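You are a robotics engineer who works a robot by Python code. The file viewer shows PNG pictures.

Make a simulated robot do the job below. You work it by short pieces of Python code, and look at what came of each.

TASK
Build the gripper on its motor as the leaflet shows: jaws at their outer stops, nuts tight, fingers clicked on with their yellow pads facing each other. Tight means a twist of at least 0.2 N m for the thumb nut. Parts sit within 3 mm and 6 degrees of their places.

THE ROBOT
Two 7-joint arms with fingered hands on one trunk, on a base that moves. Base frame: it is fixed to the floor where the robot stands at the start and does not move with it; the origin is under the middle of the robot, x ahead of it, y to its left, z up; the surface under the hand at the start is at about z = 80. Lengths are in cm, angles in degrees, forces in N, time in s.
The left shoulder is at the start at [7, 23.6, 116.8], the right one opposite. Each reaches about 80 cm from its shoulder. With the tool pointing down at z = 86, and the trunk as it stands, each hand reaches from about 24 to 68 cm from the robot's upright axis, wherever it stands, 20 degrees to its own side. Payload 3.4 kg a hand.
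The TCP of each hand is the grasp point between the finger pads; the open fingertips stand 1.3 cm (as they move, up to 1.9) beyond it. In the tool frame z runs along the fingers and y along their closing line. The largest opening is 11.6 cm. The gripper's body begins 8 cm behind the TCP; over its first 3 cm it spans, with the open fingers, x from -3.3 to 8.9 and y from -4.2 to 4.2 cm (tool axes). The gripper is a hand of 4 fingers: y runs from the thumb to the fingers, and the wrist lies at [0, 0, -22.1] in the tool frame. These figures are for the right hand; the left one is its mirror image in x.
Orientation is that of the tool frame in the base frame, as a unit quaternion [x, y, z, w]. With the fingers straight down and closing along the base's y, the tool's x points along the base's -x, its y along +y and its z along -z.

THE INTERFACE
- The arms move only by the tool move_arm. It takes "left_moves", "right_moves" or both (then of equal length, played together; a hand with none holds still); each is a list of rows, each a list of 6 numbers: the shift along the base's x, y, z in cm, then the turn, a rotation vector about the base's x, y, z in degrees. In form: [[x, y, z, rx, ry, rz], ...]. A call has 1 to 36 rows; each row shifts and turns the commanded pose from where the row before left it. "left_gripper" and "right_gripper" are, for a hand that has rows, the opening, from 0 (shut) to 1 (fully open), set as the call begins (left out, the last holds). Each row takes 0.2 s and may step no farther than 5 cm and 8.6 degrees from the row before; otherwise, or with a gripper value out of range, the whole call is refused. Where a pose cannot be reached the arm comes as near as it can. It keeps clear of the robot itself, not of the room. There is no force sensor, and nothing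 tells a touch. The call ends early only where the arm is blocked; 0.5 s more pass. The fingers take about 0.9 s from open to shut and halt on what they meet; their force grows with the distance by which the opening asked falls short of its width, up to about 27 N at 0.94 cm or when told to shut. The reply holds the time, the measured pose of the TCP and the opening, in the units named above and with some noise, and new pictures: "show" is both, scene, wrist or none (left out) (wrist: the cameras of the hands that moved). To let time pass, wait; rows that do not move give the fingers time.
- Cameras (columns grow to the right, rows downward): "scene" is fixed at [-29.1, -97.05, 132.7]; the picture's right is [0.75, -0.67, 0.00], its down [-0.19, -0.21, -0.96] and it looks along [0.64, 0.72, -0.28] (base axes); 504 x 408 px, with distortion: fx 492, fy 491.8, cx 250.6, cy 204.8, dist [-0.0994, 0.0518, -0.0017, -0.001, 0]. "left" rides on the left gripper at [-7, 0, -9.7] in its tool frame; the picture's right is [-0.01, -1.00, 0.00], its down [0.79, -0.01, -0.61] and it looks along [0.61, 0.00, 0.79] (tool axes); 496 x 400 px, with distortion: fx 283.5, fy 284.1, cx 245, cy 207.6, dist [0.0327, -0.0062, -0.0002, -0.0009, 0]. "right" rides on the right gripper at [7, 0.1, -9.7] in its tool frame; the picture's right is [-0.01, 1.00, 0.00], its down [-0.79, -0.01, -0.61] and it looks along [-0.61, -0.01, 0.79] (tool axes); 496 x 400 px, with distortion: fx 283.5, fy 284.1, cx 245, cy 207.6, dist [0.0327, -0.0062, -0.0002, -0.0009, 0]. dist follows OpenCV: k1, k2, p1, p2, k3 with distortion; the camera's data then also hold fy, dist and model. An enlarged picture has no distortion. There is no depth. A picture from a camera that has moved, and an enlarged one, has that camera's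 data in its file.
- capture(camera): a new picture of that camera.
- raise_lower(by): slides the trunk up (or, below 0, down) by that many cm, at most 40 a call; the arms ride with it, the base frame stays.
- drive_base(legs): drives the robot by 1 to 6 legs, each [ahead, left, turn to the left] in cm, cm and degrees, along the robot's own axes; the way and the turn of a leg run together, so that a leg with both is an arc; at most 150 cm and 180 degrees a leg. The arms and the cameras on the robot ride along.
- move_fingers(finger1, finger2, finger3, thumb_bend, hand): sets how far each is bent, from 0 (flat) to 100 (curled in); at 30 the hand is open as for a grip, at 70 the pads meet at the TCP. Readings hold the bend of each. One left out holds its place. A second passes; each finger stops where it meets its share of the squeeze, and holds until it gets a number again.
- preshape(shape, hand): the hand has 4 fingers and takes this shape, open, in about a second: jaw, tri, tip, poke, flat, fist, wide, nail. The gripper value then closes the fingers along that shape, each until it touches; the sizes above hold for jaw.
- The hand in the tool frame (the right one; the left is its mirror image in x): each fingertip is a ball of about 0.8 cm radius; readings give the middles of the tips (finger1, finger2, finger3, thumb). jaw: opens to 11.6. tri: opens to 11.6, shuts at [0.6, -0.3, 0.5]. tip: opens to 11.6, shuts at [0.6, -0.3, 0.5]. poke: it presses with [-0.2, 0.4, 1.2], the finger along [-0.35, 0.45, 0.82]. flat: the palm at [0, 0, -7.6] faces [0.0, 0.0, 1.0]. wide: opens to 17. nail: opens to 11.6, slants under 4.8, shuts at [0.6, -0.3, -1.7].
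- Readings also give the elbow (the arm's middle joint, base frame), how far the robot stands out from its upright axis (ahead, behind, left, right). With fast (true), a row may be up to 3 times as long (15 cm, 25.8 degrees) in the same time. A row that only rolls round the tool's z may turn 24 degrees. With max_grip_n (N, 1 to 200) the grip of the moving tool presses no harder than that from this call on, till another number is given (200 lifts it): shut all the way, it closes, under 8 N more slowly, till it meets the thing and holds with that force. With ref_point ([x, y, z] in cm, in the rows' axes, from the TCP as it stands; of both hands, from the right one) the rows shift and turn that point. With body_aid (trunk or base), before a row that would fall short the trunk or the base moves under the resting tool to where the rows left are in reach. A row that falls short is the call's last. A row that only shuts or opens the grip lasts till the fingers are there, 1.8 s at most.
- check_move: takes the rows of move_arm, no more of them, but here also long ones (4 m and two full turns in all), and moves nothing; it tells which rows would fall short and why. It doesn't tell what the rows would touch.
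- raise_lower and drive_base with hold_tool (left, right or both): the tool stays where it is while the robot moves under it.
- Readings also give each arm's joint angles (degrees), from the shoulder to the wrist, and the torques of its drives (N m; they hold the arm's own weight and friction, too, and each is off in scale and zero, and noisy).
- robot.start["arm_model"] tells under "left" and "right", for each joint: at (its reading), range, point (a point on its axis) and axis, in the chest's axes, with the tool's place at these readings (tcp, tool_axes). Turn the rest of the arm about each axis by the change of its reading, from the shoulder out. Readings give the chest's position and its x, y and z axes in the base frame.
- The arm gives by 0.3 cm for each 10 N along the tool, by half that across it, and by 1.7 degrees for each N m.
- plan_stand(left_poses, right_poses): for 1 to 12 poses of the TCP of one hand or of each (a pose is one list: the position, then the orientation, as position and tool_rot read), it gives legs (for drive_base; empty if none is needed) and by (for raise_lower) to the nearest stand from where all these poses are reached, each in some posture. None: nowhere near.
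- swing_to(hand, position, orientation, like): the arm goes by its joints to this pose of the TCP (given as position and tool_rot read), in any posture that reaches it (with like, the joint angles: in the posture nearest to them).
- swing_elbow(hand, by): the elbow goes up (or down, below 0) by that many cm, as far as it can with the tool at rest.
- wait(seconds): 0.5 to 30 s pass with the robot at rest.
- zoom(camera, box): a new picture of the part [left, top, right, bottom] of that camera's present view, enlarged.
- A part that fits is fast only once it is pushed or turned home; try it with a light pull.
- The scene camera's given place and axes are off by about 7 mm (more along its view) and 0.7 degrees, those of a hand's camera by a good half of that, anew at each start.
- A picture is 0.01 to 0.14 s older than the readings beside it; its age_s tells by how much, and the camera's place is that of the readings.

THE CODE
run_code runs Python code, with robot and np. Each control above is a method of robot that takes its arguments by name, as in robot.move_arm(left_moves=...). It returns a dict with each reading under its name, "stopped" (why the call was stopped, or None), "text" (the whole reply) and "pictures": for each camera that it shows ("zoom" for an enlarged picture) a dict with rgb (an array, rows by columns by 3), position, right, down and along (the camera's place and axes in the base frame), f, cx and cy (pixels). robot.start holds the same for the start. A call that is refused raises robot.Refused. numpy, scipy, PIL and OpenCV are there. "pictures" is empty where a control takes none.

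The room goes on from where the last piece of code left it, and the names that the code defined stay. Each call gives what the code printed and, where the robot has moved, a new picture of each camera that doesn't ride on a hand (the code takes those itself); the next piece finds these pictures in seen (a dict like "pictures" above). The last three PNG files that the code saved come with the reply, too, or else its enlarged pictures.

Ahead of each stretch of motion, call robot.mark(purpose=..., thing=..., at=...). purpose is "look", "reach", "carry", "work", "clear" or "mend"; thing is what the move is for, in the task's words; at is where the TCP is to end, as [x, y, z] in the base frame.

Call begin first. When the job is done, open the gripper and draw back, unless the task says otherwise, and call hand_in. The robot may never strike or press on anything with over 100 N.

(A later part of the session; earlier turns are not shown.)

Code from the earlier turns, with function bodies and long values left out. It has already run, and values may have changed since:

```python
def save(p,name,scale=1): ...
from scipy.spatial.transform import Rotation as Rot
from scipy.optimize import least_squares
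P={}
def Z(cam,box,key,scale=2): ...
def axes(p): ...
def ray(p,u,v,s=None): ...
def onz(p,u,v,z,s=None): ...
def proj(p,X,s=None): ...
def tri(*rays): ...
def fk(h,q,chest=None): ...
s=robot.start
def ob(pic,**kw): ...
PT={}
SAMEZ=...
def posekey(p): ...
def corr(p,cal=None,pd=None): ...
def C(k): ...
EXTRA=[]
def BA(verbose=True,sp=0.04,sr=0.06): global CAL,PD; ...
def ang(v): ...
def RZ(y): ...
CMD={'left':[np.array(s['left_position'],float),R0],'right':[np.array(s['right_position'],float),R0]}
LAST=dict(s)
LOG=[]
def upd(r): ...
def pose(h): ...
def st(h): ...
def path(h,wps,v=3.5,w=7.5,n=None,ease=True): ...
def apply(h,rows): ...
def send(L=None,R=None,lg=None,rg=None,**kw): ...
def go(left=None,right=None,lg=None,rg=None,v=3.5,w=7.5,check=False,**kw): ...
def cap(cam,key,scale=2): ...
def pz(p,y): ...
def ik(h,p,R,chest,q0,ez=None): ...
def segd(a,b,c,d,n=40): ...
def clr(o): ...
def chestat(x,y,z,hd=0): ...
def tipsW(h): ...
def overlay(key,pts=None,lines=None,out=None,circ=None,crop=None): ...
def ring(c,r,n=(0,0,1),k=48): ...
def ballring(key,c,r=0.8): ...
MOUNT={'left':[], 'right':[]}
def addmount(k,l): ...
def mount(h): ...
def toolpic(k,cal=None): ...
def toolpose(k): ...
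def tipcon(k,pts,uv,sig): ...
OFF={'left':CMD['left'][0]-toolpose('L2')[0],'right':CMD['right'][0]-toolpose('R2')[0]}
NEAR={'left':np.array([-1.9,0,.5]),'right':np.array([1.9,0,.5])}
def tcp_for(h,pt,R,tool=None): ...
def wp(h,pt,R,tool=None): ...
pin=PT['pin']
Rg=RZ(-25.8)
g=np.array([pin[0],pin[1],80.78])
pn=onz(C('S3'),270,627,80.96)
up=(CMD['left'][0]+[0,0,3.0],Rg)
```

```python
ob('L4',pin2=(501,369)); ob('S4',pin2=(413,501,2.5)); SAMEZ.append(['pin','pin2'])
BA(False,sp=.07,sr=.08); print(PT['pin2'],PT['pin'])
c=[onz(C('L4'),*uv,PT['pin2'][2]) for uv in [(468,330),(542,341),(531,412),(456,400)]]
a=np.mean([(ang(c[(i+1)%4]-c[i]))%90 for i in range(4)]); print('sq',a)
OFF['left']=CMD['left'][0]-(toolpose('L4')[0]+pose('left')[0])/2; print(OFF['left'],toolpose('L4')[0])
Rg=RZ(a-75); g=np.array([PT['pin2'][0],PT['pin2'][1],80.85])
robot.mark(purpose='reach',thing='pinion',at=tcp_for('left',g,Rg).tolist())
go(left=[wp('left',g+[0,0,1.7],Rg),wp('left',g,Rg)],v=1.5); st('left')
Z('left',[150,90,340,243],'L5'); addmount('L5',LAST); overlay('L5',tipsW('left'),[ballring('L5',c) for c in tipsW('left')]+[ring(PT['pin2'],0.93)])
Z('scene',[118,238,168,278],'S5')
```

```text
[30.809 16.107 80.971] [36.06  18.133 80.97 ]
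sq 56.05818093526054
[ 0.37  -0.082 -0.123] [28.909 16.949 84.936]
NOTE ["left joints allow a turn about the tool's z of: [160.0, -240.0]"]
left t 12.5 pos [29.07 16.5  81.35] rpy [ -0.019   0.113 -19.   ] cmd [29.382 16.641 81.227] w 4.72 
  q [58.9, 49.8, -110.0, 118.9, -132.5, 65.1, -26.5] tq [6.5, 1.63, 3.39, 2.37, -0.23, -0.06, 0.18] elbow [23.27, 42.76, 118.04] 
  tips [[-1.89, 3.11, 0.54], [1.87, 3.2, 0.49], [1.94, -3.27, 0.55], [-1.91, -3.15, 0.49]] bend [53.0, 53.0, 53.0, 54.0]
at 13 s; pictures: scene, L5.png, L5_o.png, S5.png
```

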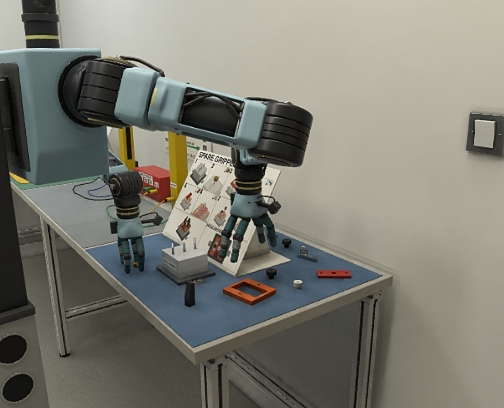

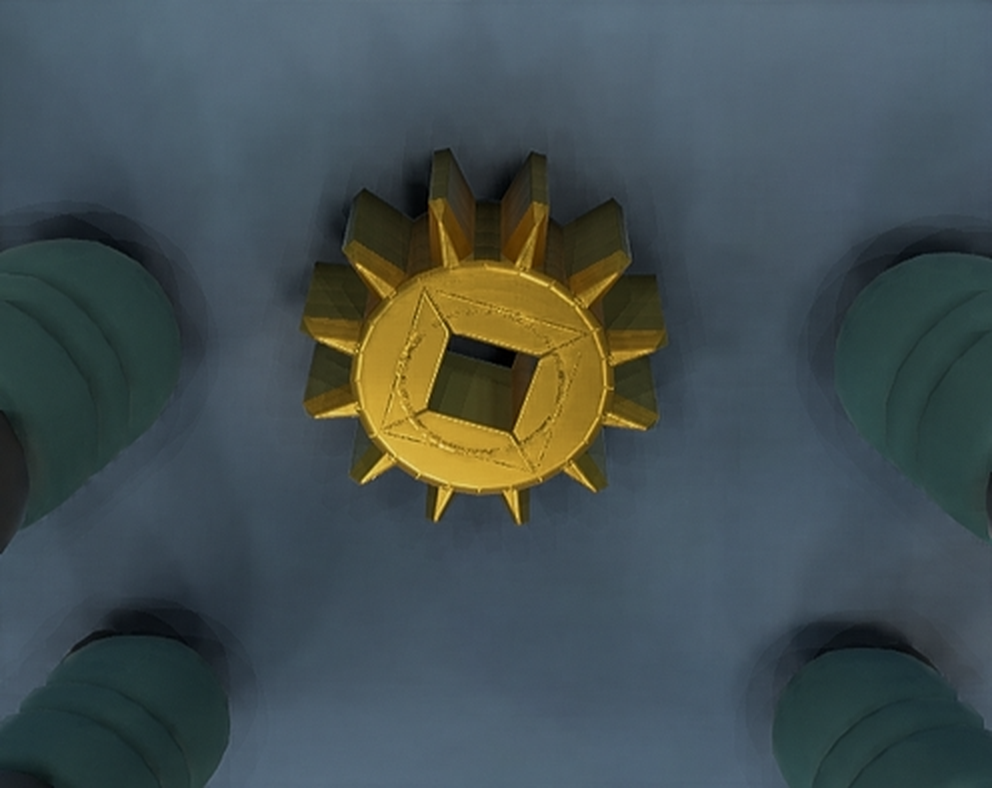

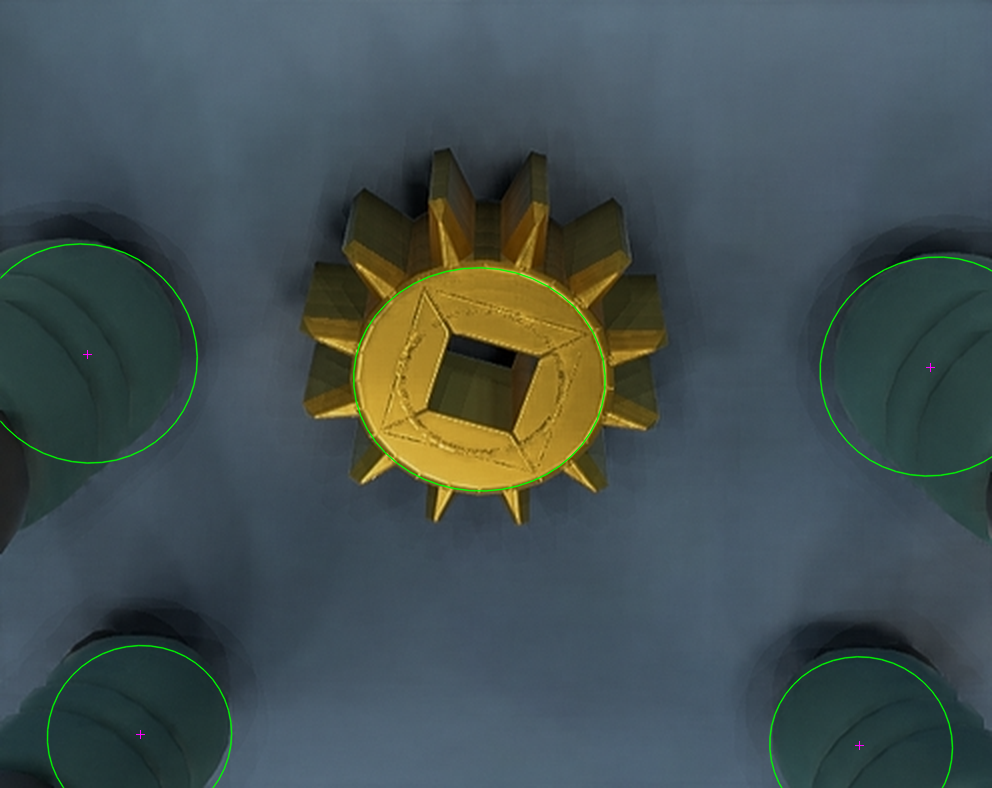

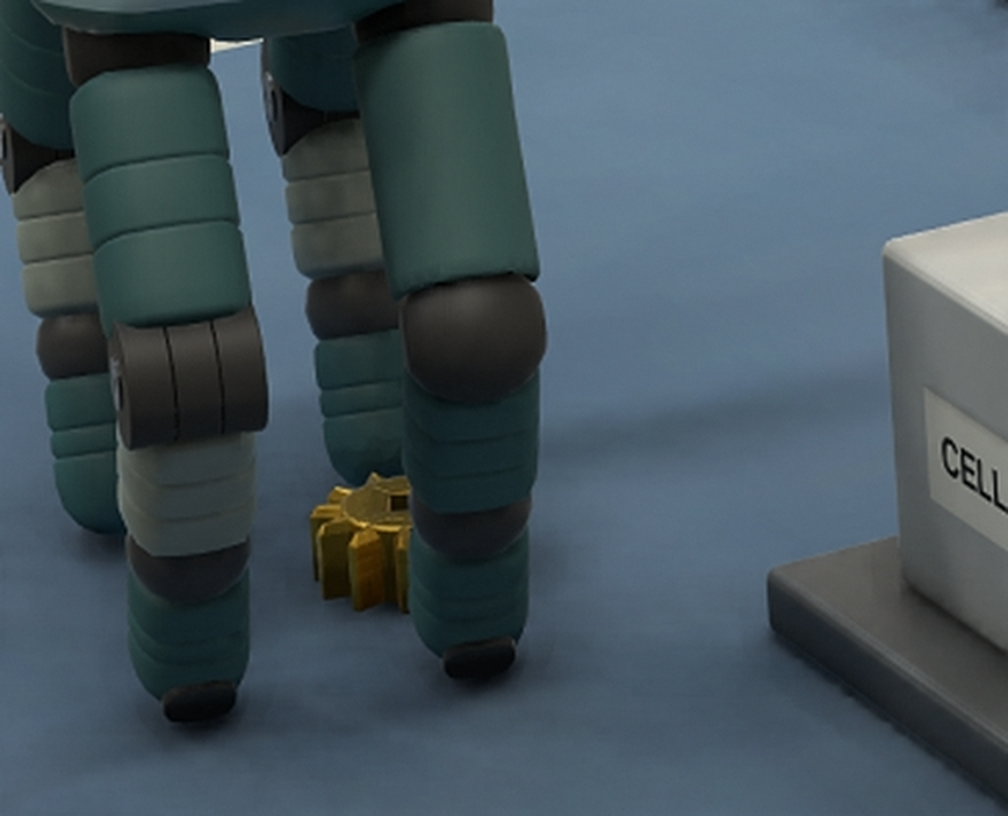

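```python
r=upd(robot.move_fingers(finger1=70,thumb_bend=70,hand='left')); st('left'); print([l for l in r['text'].split('\n') if not l.startswith(('right','left_j','chest'))])
Z('left',[170,100,320,221],'L6'); Z('scene',[118,238,168,278],'S6')
```

```text
left t 13.4 pos [29.16 16.59 81.44] rpy [  0.151  -0.207 -19.113] cmd [29.382 16.641 81.227] w 2.6 
  q [58.9, 49.9, -109.9, 119.0, -132.7, 65.4, -26.3] tq [5.58, 1.39, 2.75, 1.94, 0.04, -0.35, 0.22] elbow [23.27, 42.76, 118.04] 
  tips [[-1.94, 2.62, 0.68], [1.87, 3.2, 0.49], [1.94, -3.27, 0.55], [-1.91, -1.51, 0.54]] bend [58.0, 53.0, 53.0, 66.0]
['t: 13.4', 'left_position: [29.16, 16.59, 81.44]', 'left_tool_rot: [0.166, 0.986, 0.001, 0.002]', 'left_gripper_width: 2.6', 'left_shape: fingers', 'left_bend: [58.0, 53.0, 53.0, 66.0]', 'left_fingertips: [[-1.94, 2.62, 0.68], [1.87, 3.2, 0.49], [1.94, -3.27, 0.55], [-1.91, -1.51, 0.54]]', 'left_elbow: [23.27, 42.76, 118.04]', 'trunk travel left (down, up): [-80.0, 14.0]', 'robot x, y, heading: [0.05, 0.01, -0.0]', 'stands out: [49.8, 26.3, 49.7, 48.5]']
at 14 s; pictures: scene, L6.png, S6.png
```

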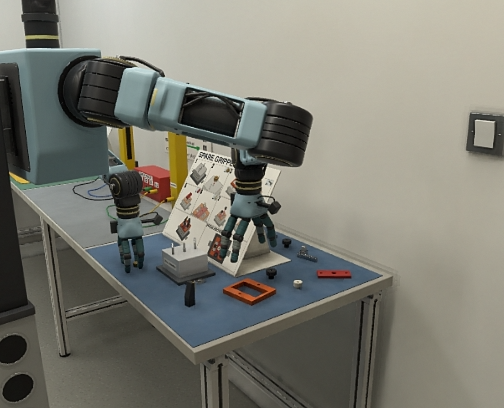

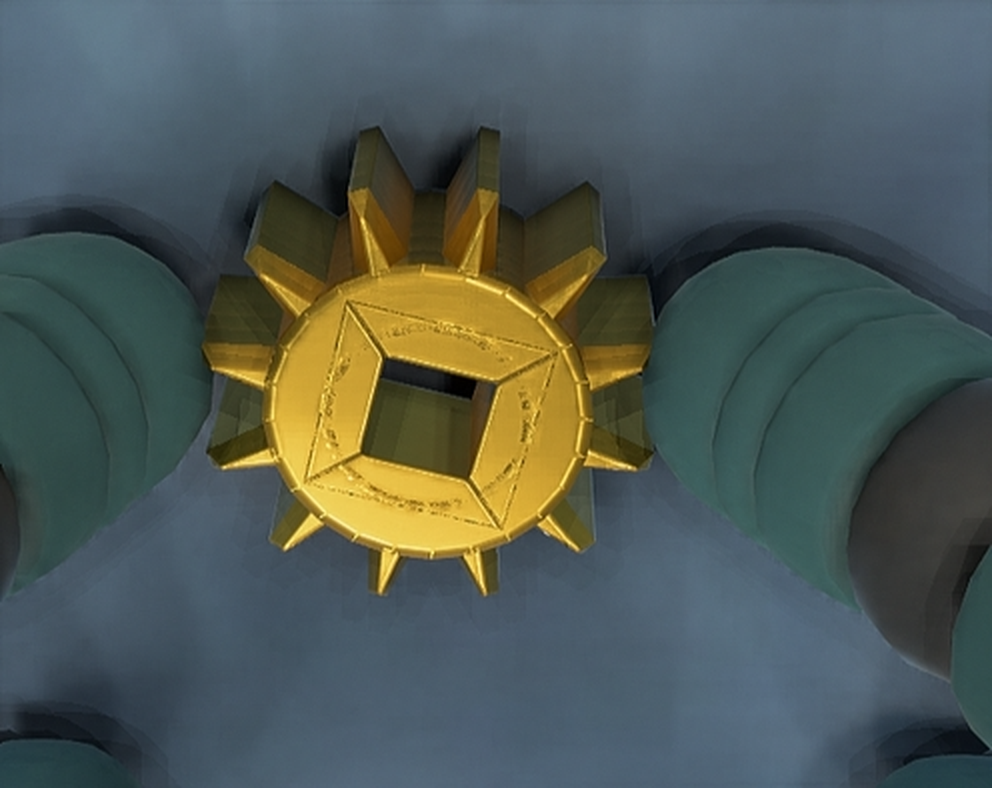

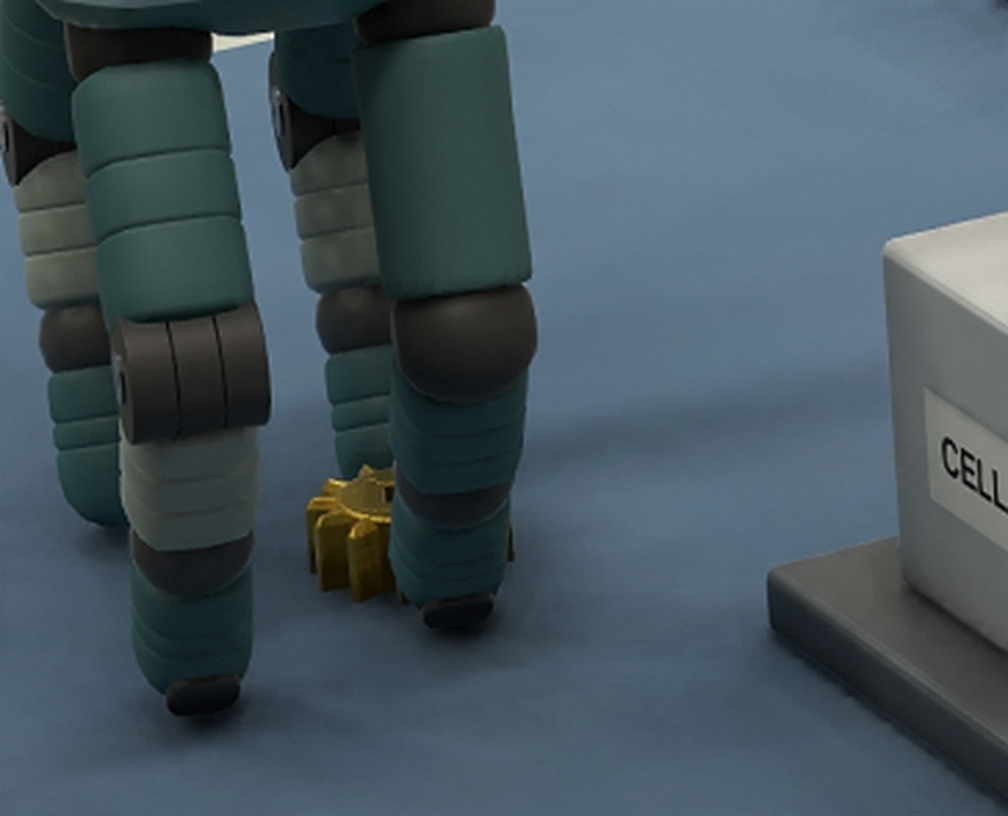

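```python
Rp=RZ(8.9); held=np.array([-1.92,0.55,0.4])
sh=PT['sh']; tgt=[sh[0],sh[1],90.5]
robot.mark(purpose='carry',thing='pinion',at=tcp_for('left',[sh[0],sh[1],86.95],Rp,held).tolist())
c0=CMD['left'][0]
go(left=[(c0+[0,0,1.5],Rg),(c0+[1,-1,8],RZ(-12)),wp('left',np.array(tgt)+[-2.5,4,0.5],RZ(2),held),wp('left',tgt,Rp,held)],v=2.5); st('left')
Z('left',[140,50,350,219],'L7'); addmount('L7',LAST); Z('scene',[156,216,216,264],'S7'); Z('right',[210,290,330,387],'R7'); addmount('R7',LAST)
```

```text
NOTE ["left joints allow a turn about the tool's z of: [180.0, -200.0]"]
left t 16.7 pos [36.34  2.87 90.83] rpy [-0.114  0.009  8.718] cmd [36.614  3.113 90.777] w 2.53 
  q [65.3, 25.0, -94.6, 106.9, -116.1, 82.5, 3.2] tq [9.49, -0.03, 4.93, 1.55, -0.24, -0.03, 0.11] elbow [30.49, 32.64, 118.09] 
  tips [[-1.94, 2.62, 0.68], [1.87, 3.2, 0.49], [1.94, -3.27, 0.55], [-1.85, -1.29, 0.67]] bend [57.0, 53.0, 53.0, 67.0]
at 17 s; pictures: scene, L7.png, S7.png, R7.png
```

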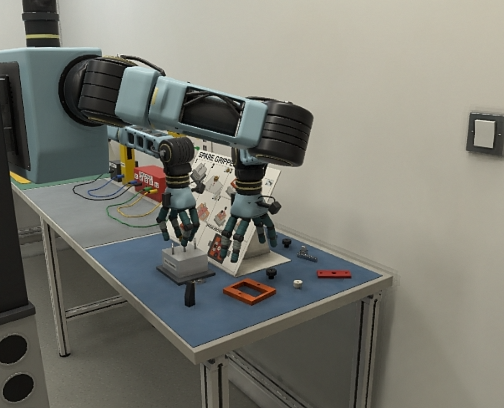

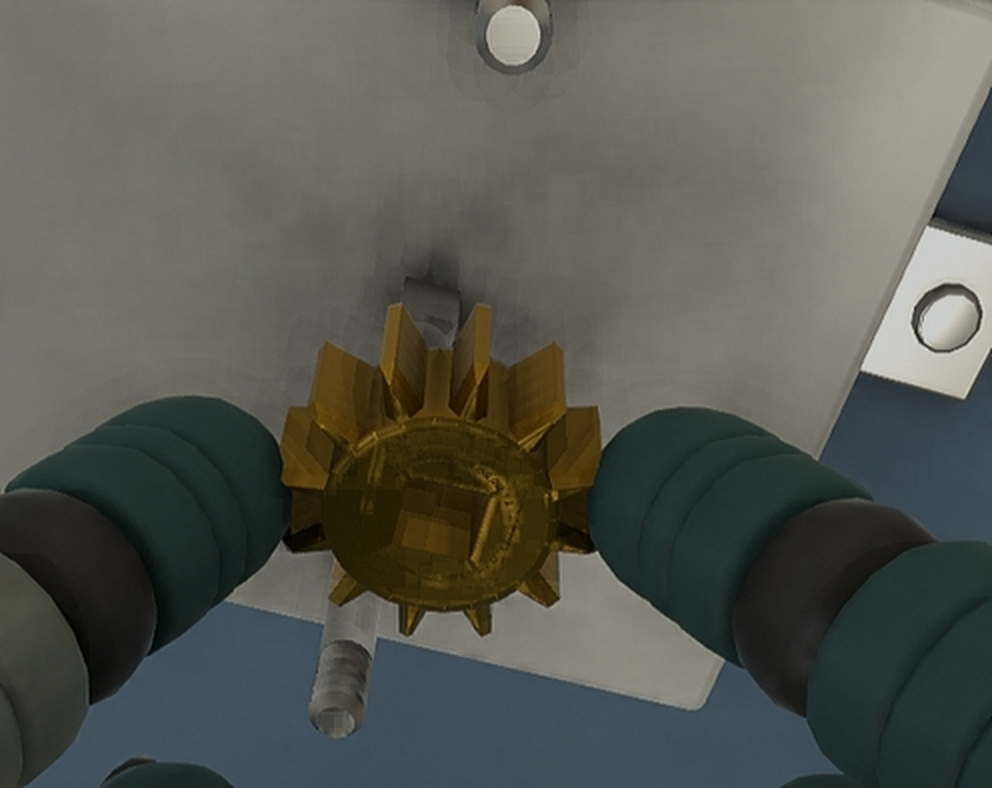

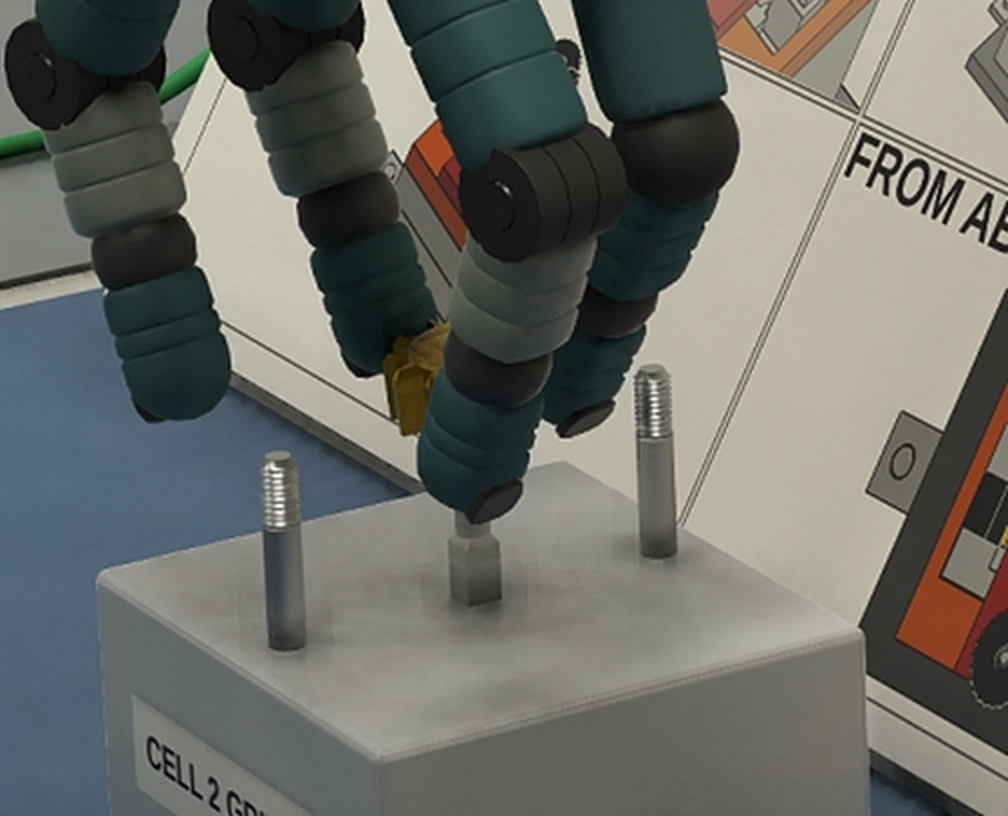

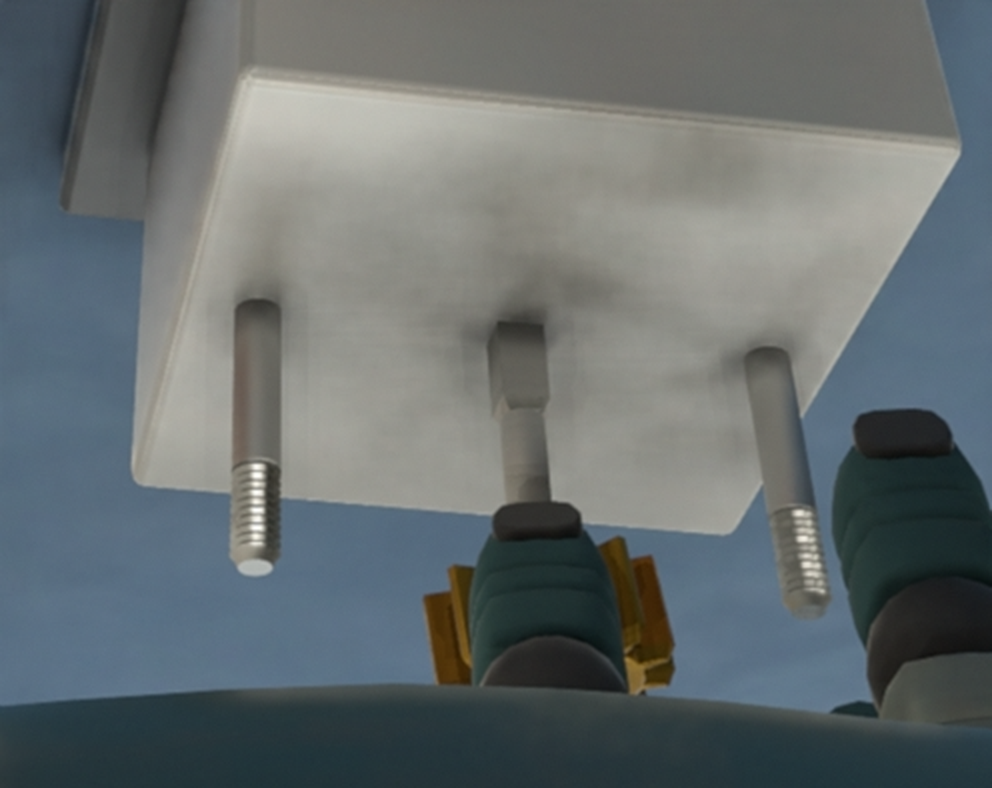

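```python
def fitpose(obs,x0,extra=None,verbose=True):
    """obs: list of (picdict, modelpoint, uv, sigma); x=[t, rotvec deg]"""
    def f(x):
        R=Rot.from_rotvec(np.radians(x[3:6])); r=[(proj(p,x[:3]+R.apply(m))[0]-uv)/sg for p,m,uv,sg in obs]
        if extra: r.append(np.atleast_1d(extra(x)))
        return np.concatenate(r)
    S=least_squares(f,np.array(x0,float),loss='soft_l1',f_scale=2)
    if verbose: print('rms',np.sqrt(np.mean(S.fun**2)).round(2),'sd',np.sqrt(np.diag(np.linalg.pinv(S.jac.T@S.jac))))
    return S.x[:3],Rot.from_rotvec(np.radians(S.x[3:6]))
def pol(r,a,z): return np.array([r*np.cos(np.radians(a)),r*np.sin(np.radians(a)),z])
# calibrate model on L5 (flat on mat); origin top centre
p5=C('L5'); c5=onz(p5,483,383,80.97)
def zfit(uv,a):
    o,d=ray(p5,*uv); zs=np.linspace(79.5,81.3,181); e=[abs(np.linalg.norm((o+d*(z-o[2])/d[2]-c5)[:2])-1.39) for z in zs]; z=zs[np.argmin(e)]
    X=o+d*(z-o[2])/d[2]-c5; return round(z-80.97,2),round(ang(X)+19,1)
print([zfit(uv,0) for uv in [(441,149),(437,203),(538,153),(541,206),(358,190),(345,247),(617,199),(631,257)]])
print([zfit(uv,0) for uv in [(434,522),(521,524),(357,483),(601,491)]])
```

```text
[(np.float64(-1.11), np.float64(14.0)), (np.float64(-0.07), np.float64(13.7)), (np.float64(-1.09), np.float64(-16.1)), (np.float64(-0.09), np.float64(-16.2)), (np.float64(-1.19), np.float64(44.5)), (np.float64(-0.17), np.float64(45.3)), (np.float64(-1.16), np.float64(-46.2)), (np.float64(-0.21), np.float64(-48.8))]
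[(np.float64(-0.13), np.float64(164.0)), (np.float64(-0.15), np.float64(193.1)), (np.float64(-0.14), np.float64(134.9)), (np.float64(-0.14), np.float64(-137.5))]
at 17 s; pictures: none, as the robot has not moved
```

```python
ob('L7',sF=(513,35,2),sN=(335,721,2.5),mNR=(700,706,5)); ob('R7',sF=(255,567,2),sN=(807,607,3),mFR=(246,73,4),mNR=(958,149,4),mNL=(734,532,4),mFL=(135,481,4))
BA(False,sp=.07,sr=.08); print(PT['sh'],PT['sF'],PT['sN'])
def pinobs(k,bot,top,far):
    p=C(k); o=[]
    for a,uv in bot.items(): o.append((p,pol(1.39,a,-1.12),np.array(uv),2))
    for a,uv in top.items(): o.append((p,pol(1.39,a,-0.12),np.array(uv),4))
    for a,uv in far.items(): o.append((p,pol(1.39,a,-0.13),np.array(uv),3))
    return o
o=pinobs('L7',{15:(396,305),-15:(482,305),45:(326,343),-45:(559,345)},{15:(389,373),-15:(481,375),45:(312,405),-45:(563,406)},{165:(407,633),-165:(485,634),135:(336,605),-135:(555,605)})
t,Rpin=fitpose(o,[38,4,90.4,0,0,9]); print(t,Rpin.as_euler('zyx',degrees=True),Rpin.apply([0,0,1]))
def pinlines(t,R):
    L=[t+R.apply(ring([0,0,0],0.95))]
    for a in range(15,360,30): L.append(t+R.apply([pol(1.39,a,-1.12),pol(1.39,a,-.12),pol(.95,a,0)]))
    L.append(t+R.apply([pol(.46,a,0) for a in (30,120,210,300,390)])); return L
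overlay('L7',None,pinlines(t,Rpin)+[[PT['sh'],PT['sh']-[0,0,2.45]]]); overlay('R7',None,pinlines(t,Rpin)+[[PT['sh'],PT['sh']-[0,0,2.45]]])
print(toolpose('L7')[0],pose('left')[0])
```

```text
[38.075  4.048 88.298] [41.36   3.695 89.04 ] [34.802  4.385 89.028]
rms 0.67 sd [0.025 0.011 0.061 0.94  1.006 0.438]
[37.878  3.693 90.169] [10.063 -8.102  0.788] [-0.141 -0.014  0.99 ]
[36.271  2.871 90.791] [36.34  2.87 90.83]
at 17 s; pictures: L7_o.png, R7_o.png
```

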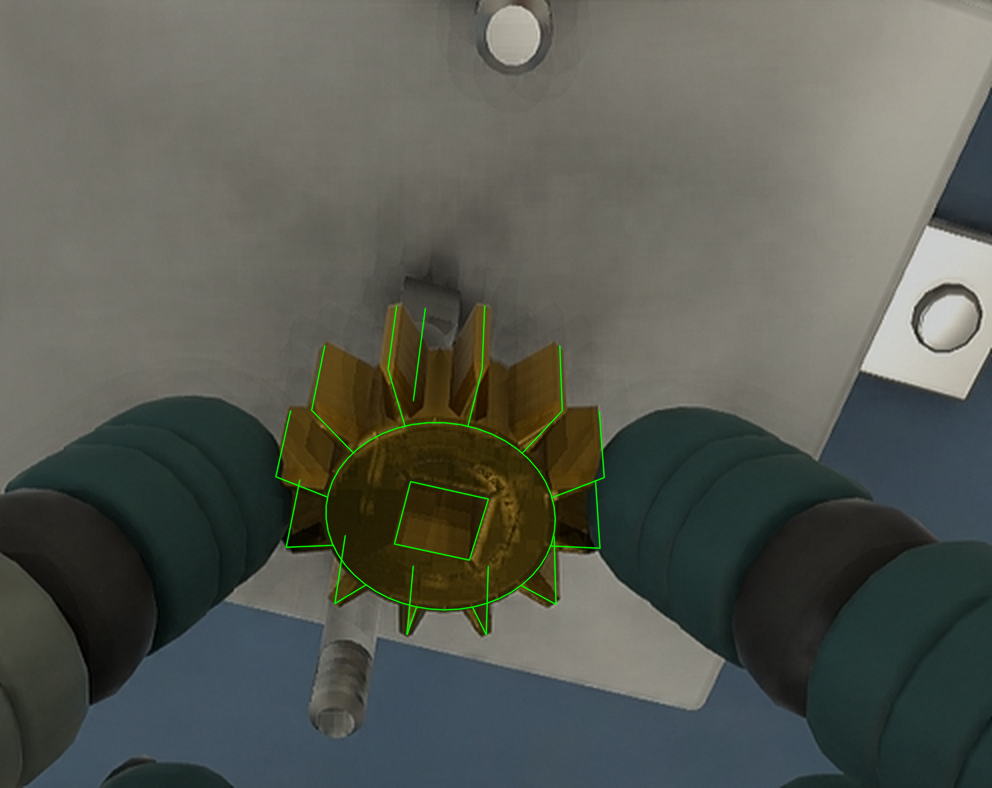

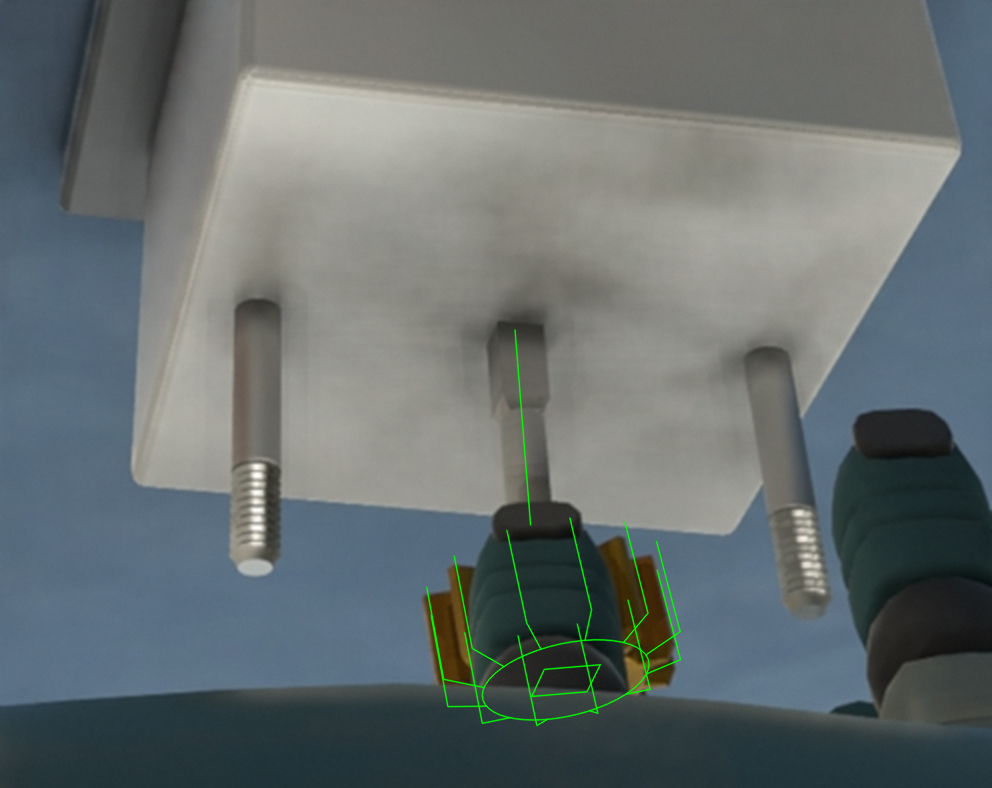

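```python
def rel(h,t,R,t2,R2):
    """waypoint that takes a held part from pose (t,R) to (t2,R2)"""
    dR=R2*R.inv(); p=pose(h)[0]; newp=np.array(t2)+dR.apply(p-np.array(t))
    return (CMD[h][0]+newp-p,dR*CMD[h][1])
def YZ(a): return Rot.from_euler('z',a,degrees=True)
t=t+np.array([0.05,0.01,0.12]); sh=PT['sh']; MY=ang(PT['sF']-PT['sN']); print(MY)
go(left=[rel('left',t,Rpin,[sh[0],sh[1],89.6],YZ(MY+15))],v=1,w=4); st('left')
Z('left',[140,50,350,219],'L8'); addmount('L8',LAST); Z('right',[230,305,320,378],'R8');Z('scene',[161,224,207,261],'S8')
```

```text
-6.00354635549027
NOTE ["left joints allow a turn about the tool's z of: [160.0, -200.0]"]
left t 18.0 pos [36.6   3.39 90.36] rpy [0.575 8.238 7.975] cmd [36.84   3.494 90.318] w 2.49 
  q [64.6, 24.4, -92.3, 99.8, -107.2, 82.9, -5.4] tq [10.09, -0.85, 5.29, 1.72, 0.06, 0.03, 0.13] elbow [30.49, 32.13, 118.09] 
  tips [[-1.94, 2.62, 0.68], [1.87, 3.2, 0.49], [1.94, -3.27, 0.55], [-1.85, -1.29, 0.67]] bend [57.0, 53.0, 53.0, 67.0]
at 18 s; pictures: scene, L8.png, R8.png, S8.png
```

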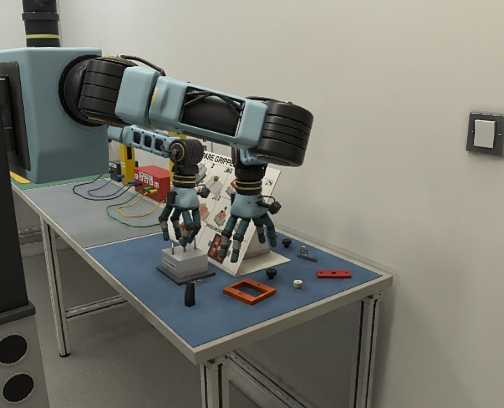

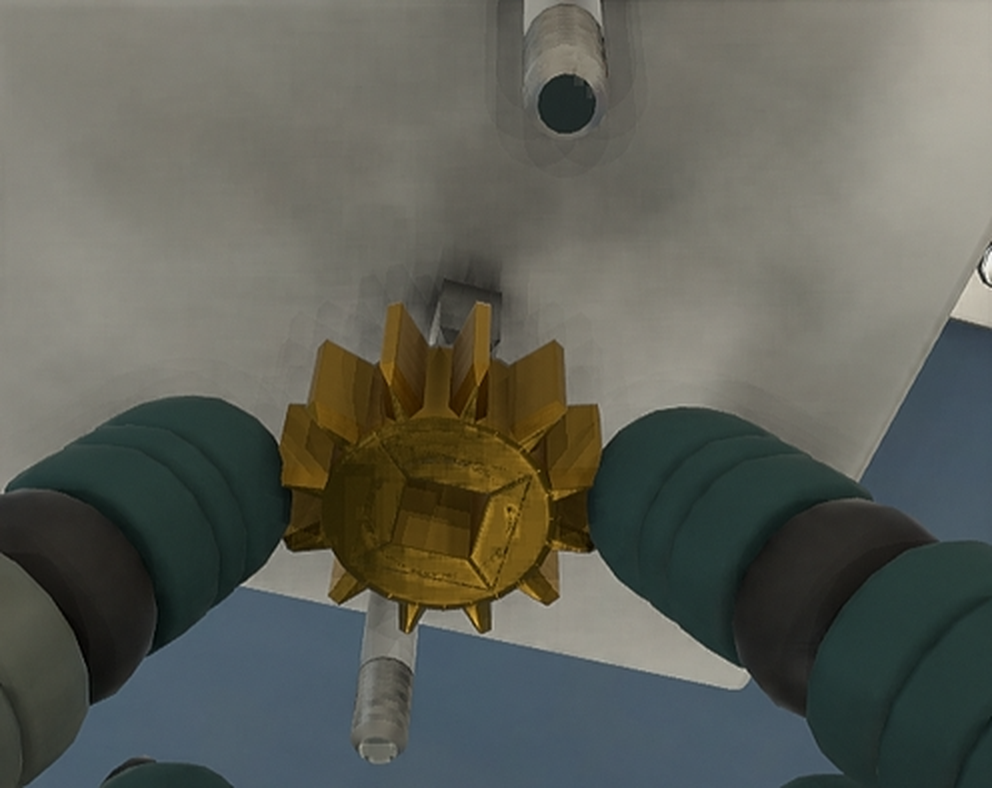

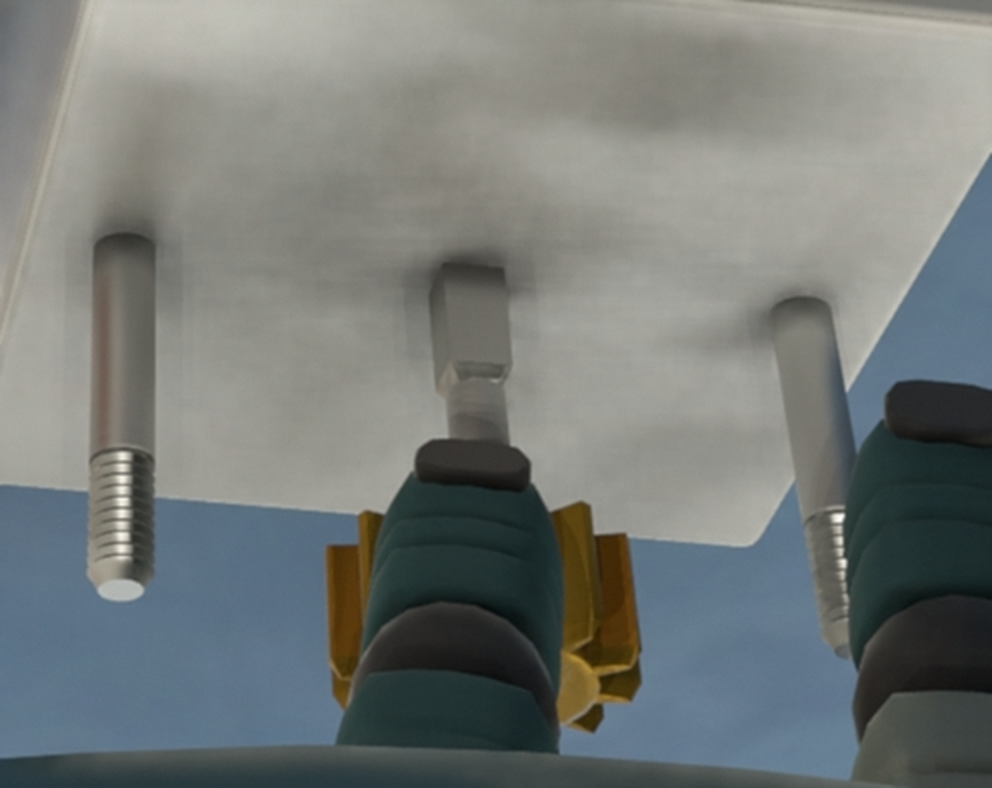

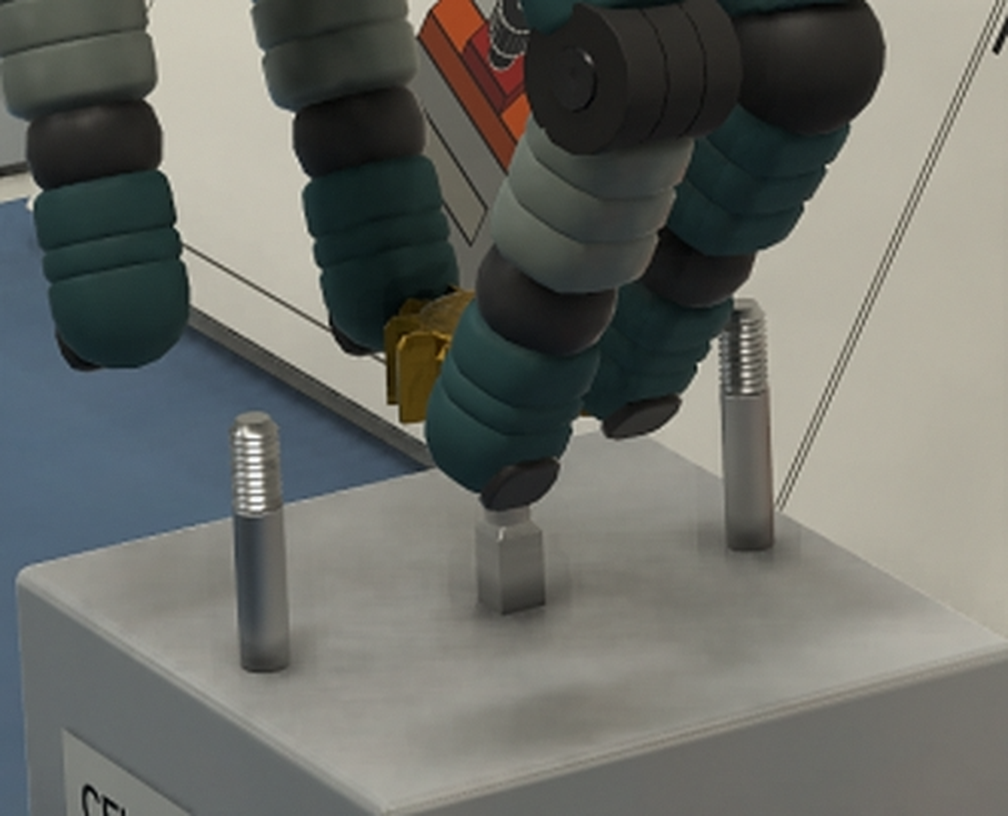

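```python
ob('L8',sF=(566,103,2),sN=(378,752,2.5),mNR=(745,686,5)); ob('R8',sF=(121,589,2),mNL=(756,543,5)); ob('S8',sN=(253,418,3),sF=(742,304,3))
BA(False,sp=.07,sr=.08); print(PT['sh'],PT['sF'],PT['sN'])
o=pinobs('L8',{15:(396,303),-15:(482,303),45:(326,341),-45:(559,343)},{15:(389,371),-15:(481,373),45:(312,404),-45:(563,405)},{165:(407,631),-165:(485,632),135:(336,603),-135:(555,603)})
t,Rpin=fitpose(o,[38,4,89.6,0,0,9]); print(t,Rpin.as_euler('zyx',degrees=True))
o=[(p,m*np.array([1.012,1.012,1.0]),uv,sg) for p,m,uv,sg in o]
o+=[(C('R8'),pol(1.405,a,-1.12),np.array(uv),4) for a,uv in {-15:(328,547),-45:(364,512),-135:(583,502),-165:(626,535)}.items()]
t,Rpin=fitpose(o,[38,4,89.6,0,0,9]); print(t,Rpin.as_euler('zyx',degrees=True),'bottom',t+Rpin.apply([0,0,-1.12]))
ax=[[PT['sh'],PT['sh']-[0,0,2.45]]]
overlay('R8',None,pinlines(t,Rpin)+ax);overlay('S8',None,pinlines(t,Rpin)+ax)
```

```text
[38.075  4.051 88.291] [41.361  3.698 89.032] [34.798  4.385 89.022]
rms 0.63 sd [0.033 0.011 0.057 0.915 0.976 0.483]
[38.063  4.132 89.416] [ 9.206 -0.203  0.081]
rms 1.17 sd [0.015 0.011 0.02  0.963 0.666 0.498]
[38.137  4.142 89.568] [ 9.222 -1.145 -0.255] bottom [38.159  4.137 88.448]
at 18 s; pictures: R8_o.png, S8_o.png
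```

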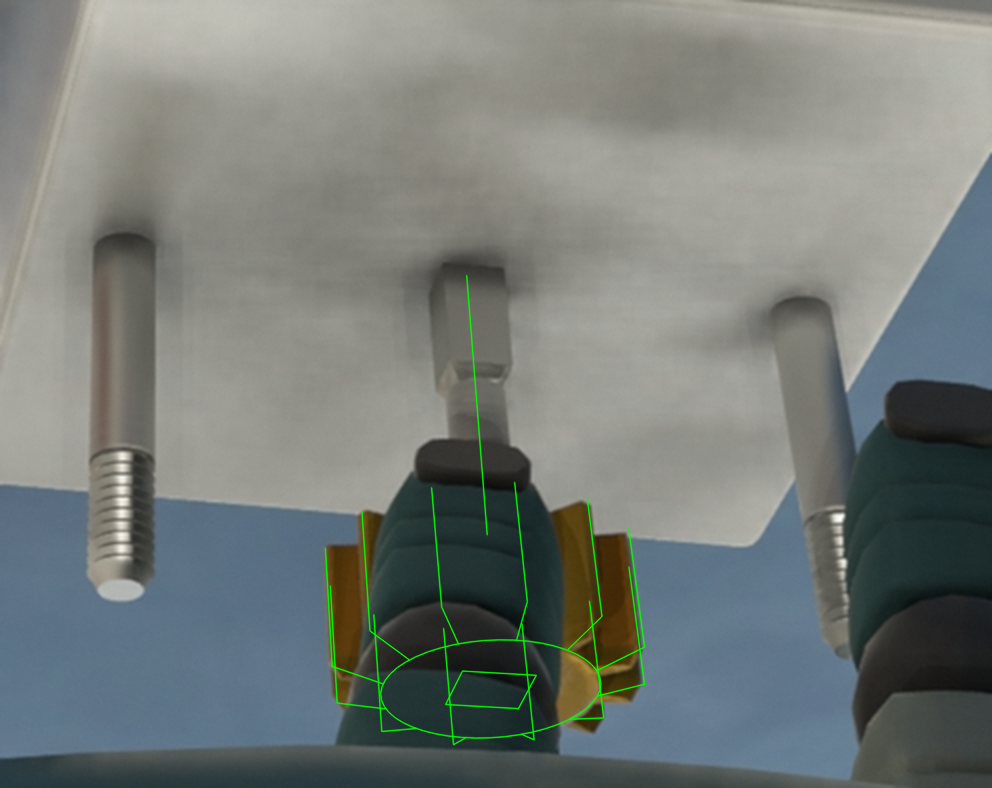

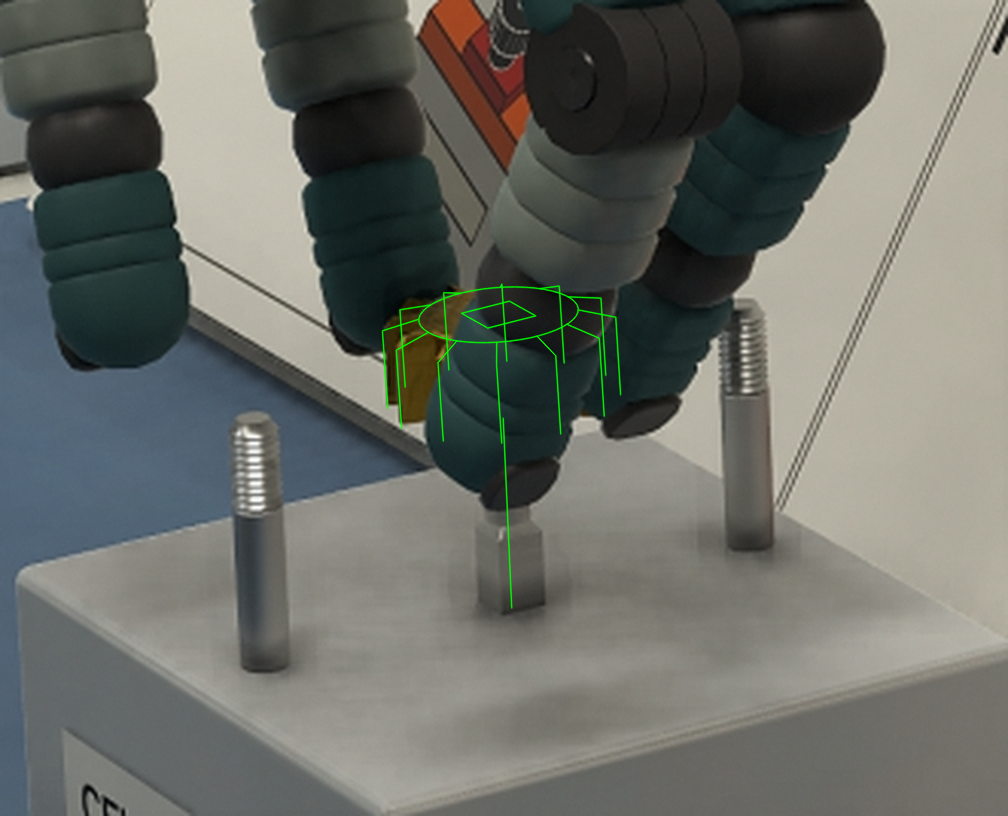

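```python
robot.mark(purpose='work',thing='pinion onto the shaft',at=(pose('left')[0]+[0,0,-2.6]).tolist())
send(L=[[-0.06,-0.08,-0.1,0,0,0],[0,0,-0.3,0,0,0],[0,0,-0.4,0,0,0],[0,0,-0.4,0,0,0],[0,0,-0.2,0,0,0]]); st('left')
Z('left',[140,50,350,219],'L9'); addmount('L9',LAST); Z('right',[230,305,320,378],'R9')
```

```text
NOTE ["left joints allow a turn about the tool's z of: [160.0, -210.0]"]
left t 19.3 pos [36.54  3.22 89.13] rpy [0.682 8.116 7.982] cmd [36.78   3.414 88.918] w 2.52 
  q [63.5, 23.8, -93.1, 98.1, -108.2, 81.6, -6.1] tq [10.41, -0.47, 4.94, 1.43, -0.27, -0.13, 0.16] elbow [30.51, 32.01, 117.67] 
  tips [[-1.94, 2.62, 0.68], [1.87, 3.2, 0.49], [1.94, -3.27, 0.55], [-1.85, -1.29, 0.67]] bend [57.0, 53.0, 53.0, 67.0]
at 19 s; pictures: scene, L9.png, R9.png
```

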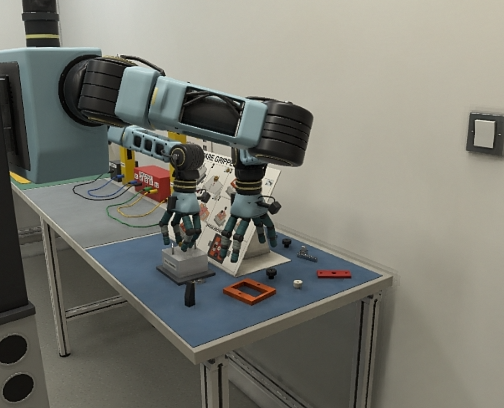

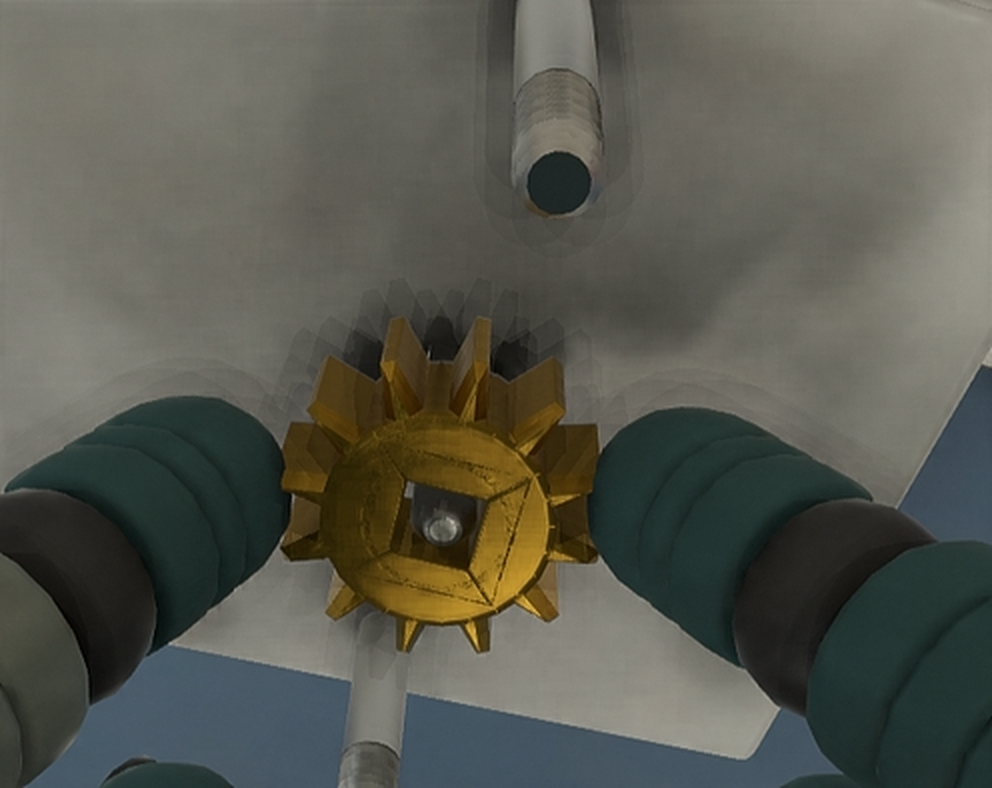

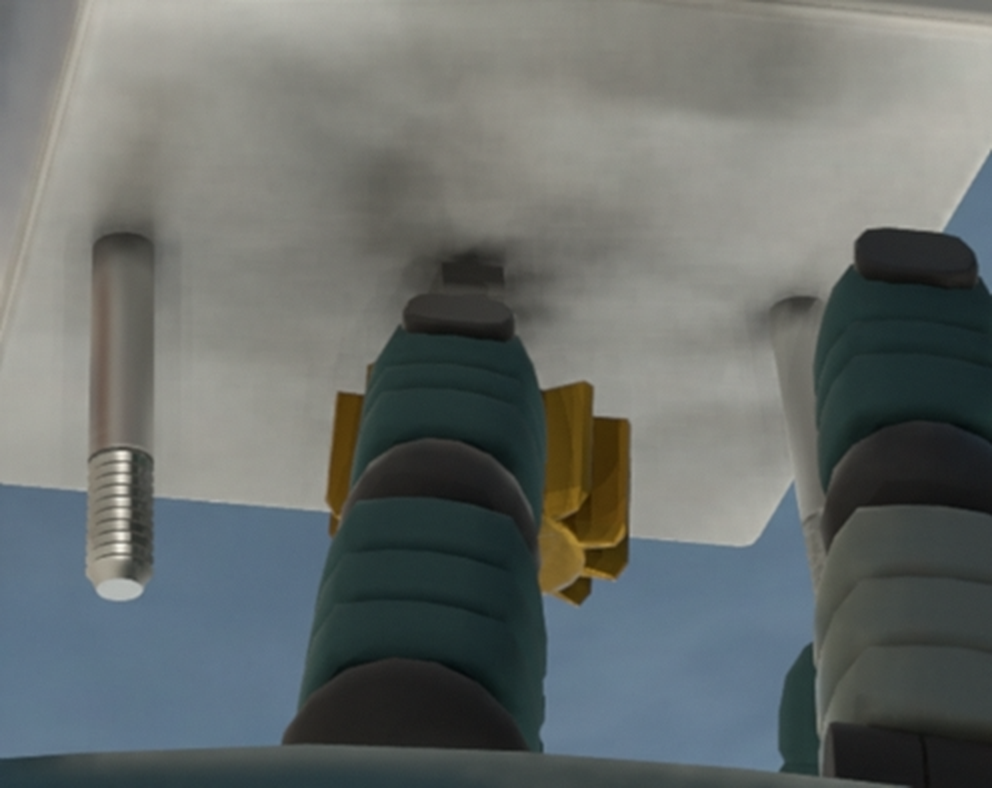

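```python
ob('L9',sF=(559,183,2),sh=(441,528,3),mNR=(751,756,5))
BA(False,sp=.07,sr=.08); print(PT['sh'])
o=pinobs('L9',{15:(398,318),-15:(483,318),45:(330,355),-45:(555,357)},{15:(388,368),-15:(482,370),45:(311,406),-45:(562,408)},{165:(404,650),-165:(483,651),135:(332,619),-135:(553,620)})
o=[(p,m*np.array([1.012,1.012,1.0]),uv,sg) for p,m,uv,sg in o]
o+=[(C('R8'),pol(1.405,a,-1.12),np.array(uv),4) for a,uv in {-15:(337,392),-135:(588,382),-165:(628,418)}.items()]
t,Rpin=fitpose(o,[38,4,88.3,0,0,9]); print(t,Rpin.as_euler('zyx',degrees=True),'bottom',t+Rpin.apply([0,0,-1.12]))
```

```text
[38.071  4.048 88.301]
rms 1.16 sd [0.016 0.012 0.022 1.042 0.725 0.527]
[38.134  4.086 88.398] [ 9.144  6.368 -1.555] bottom [38.01   4.056 87.286]
at 19 s; pictures: none, as the robot has not moved
```

```python
w1=rel('left',t,Rpin,[38.07,4.05,88.25],YZ(MY+15)*Rot.from_euler('y',1,degrees=True))
go(left=[w1,(w1[0]+[0,0,-1.3],w1[1])],v=0.35,w=2.5); st('left')
Z('left',[140,50,350,219],'L10'); Z('right',[230,295,320,368],'R10');Z('scene',[161,224,207,261],'S10')
```

```text
NOTE ["left joints allow a turn about the tool's z of: [170.0, -200.0]"]
left t 21.2 pos [36.26  3.2  87.54] rpy [1.09  2.453 7.941] cmd [36.654  3.364 87.296] w 2.5 
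  q [62.8, 23.4, -96.1, 100.3, -115.7, 79.8, -1.3] tq [7.57, 1.15, 2.73, 1.27, 0.01, 0.27, 0.23] elbow [30.32, 31.37, 117.14] 
  tips [[-1.94, 2.62, 0.68], [1.87, 3.2, 0.49], [1.94, -3.27, 0.55], [-1.93, -1.42, 0.44]] bend [57.0, 53.0, 53.0, 67.0]
at 21 s; pictures: scene, L10.png, R10.png, S10.png
```

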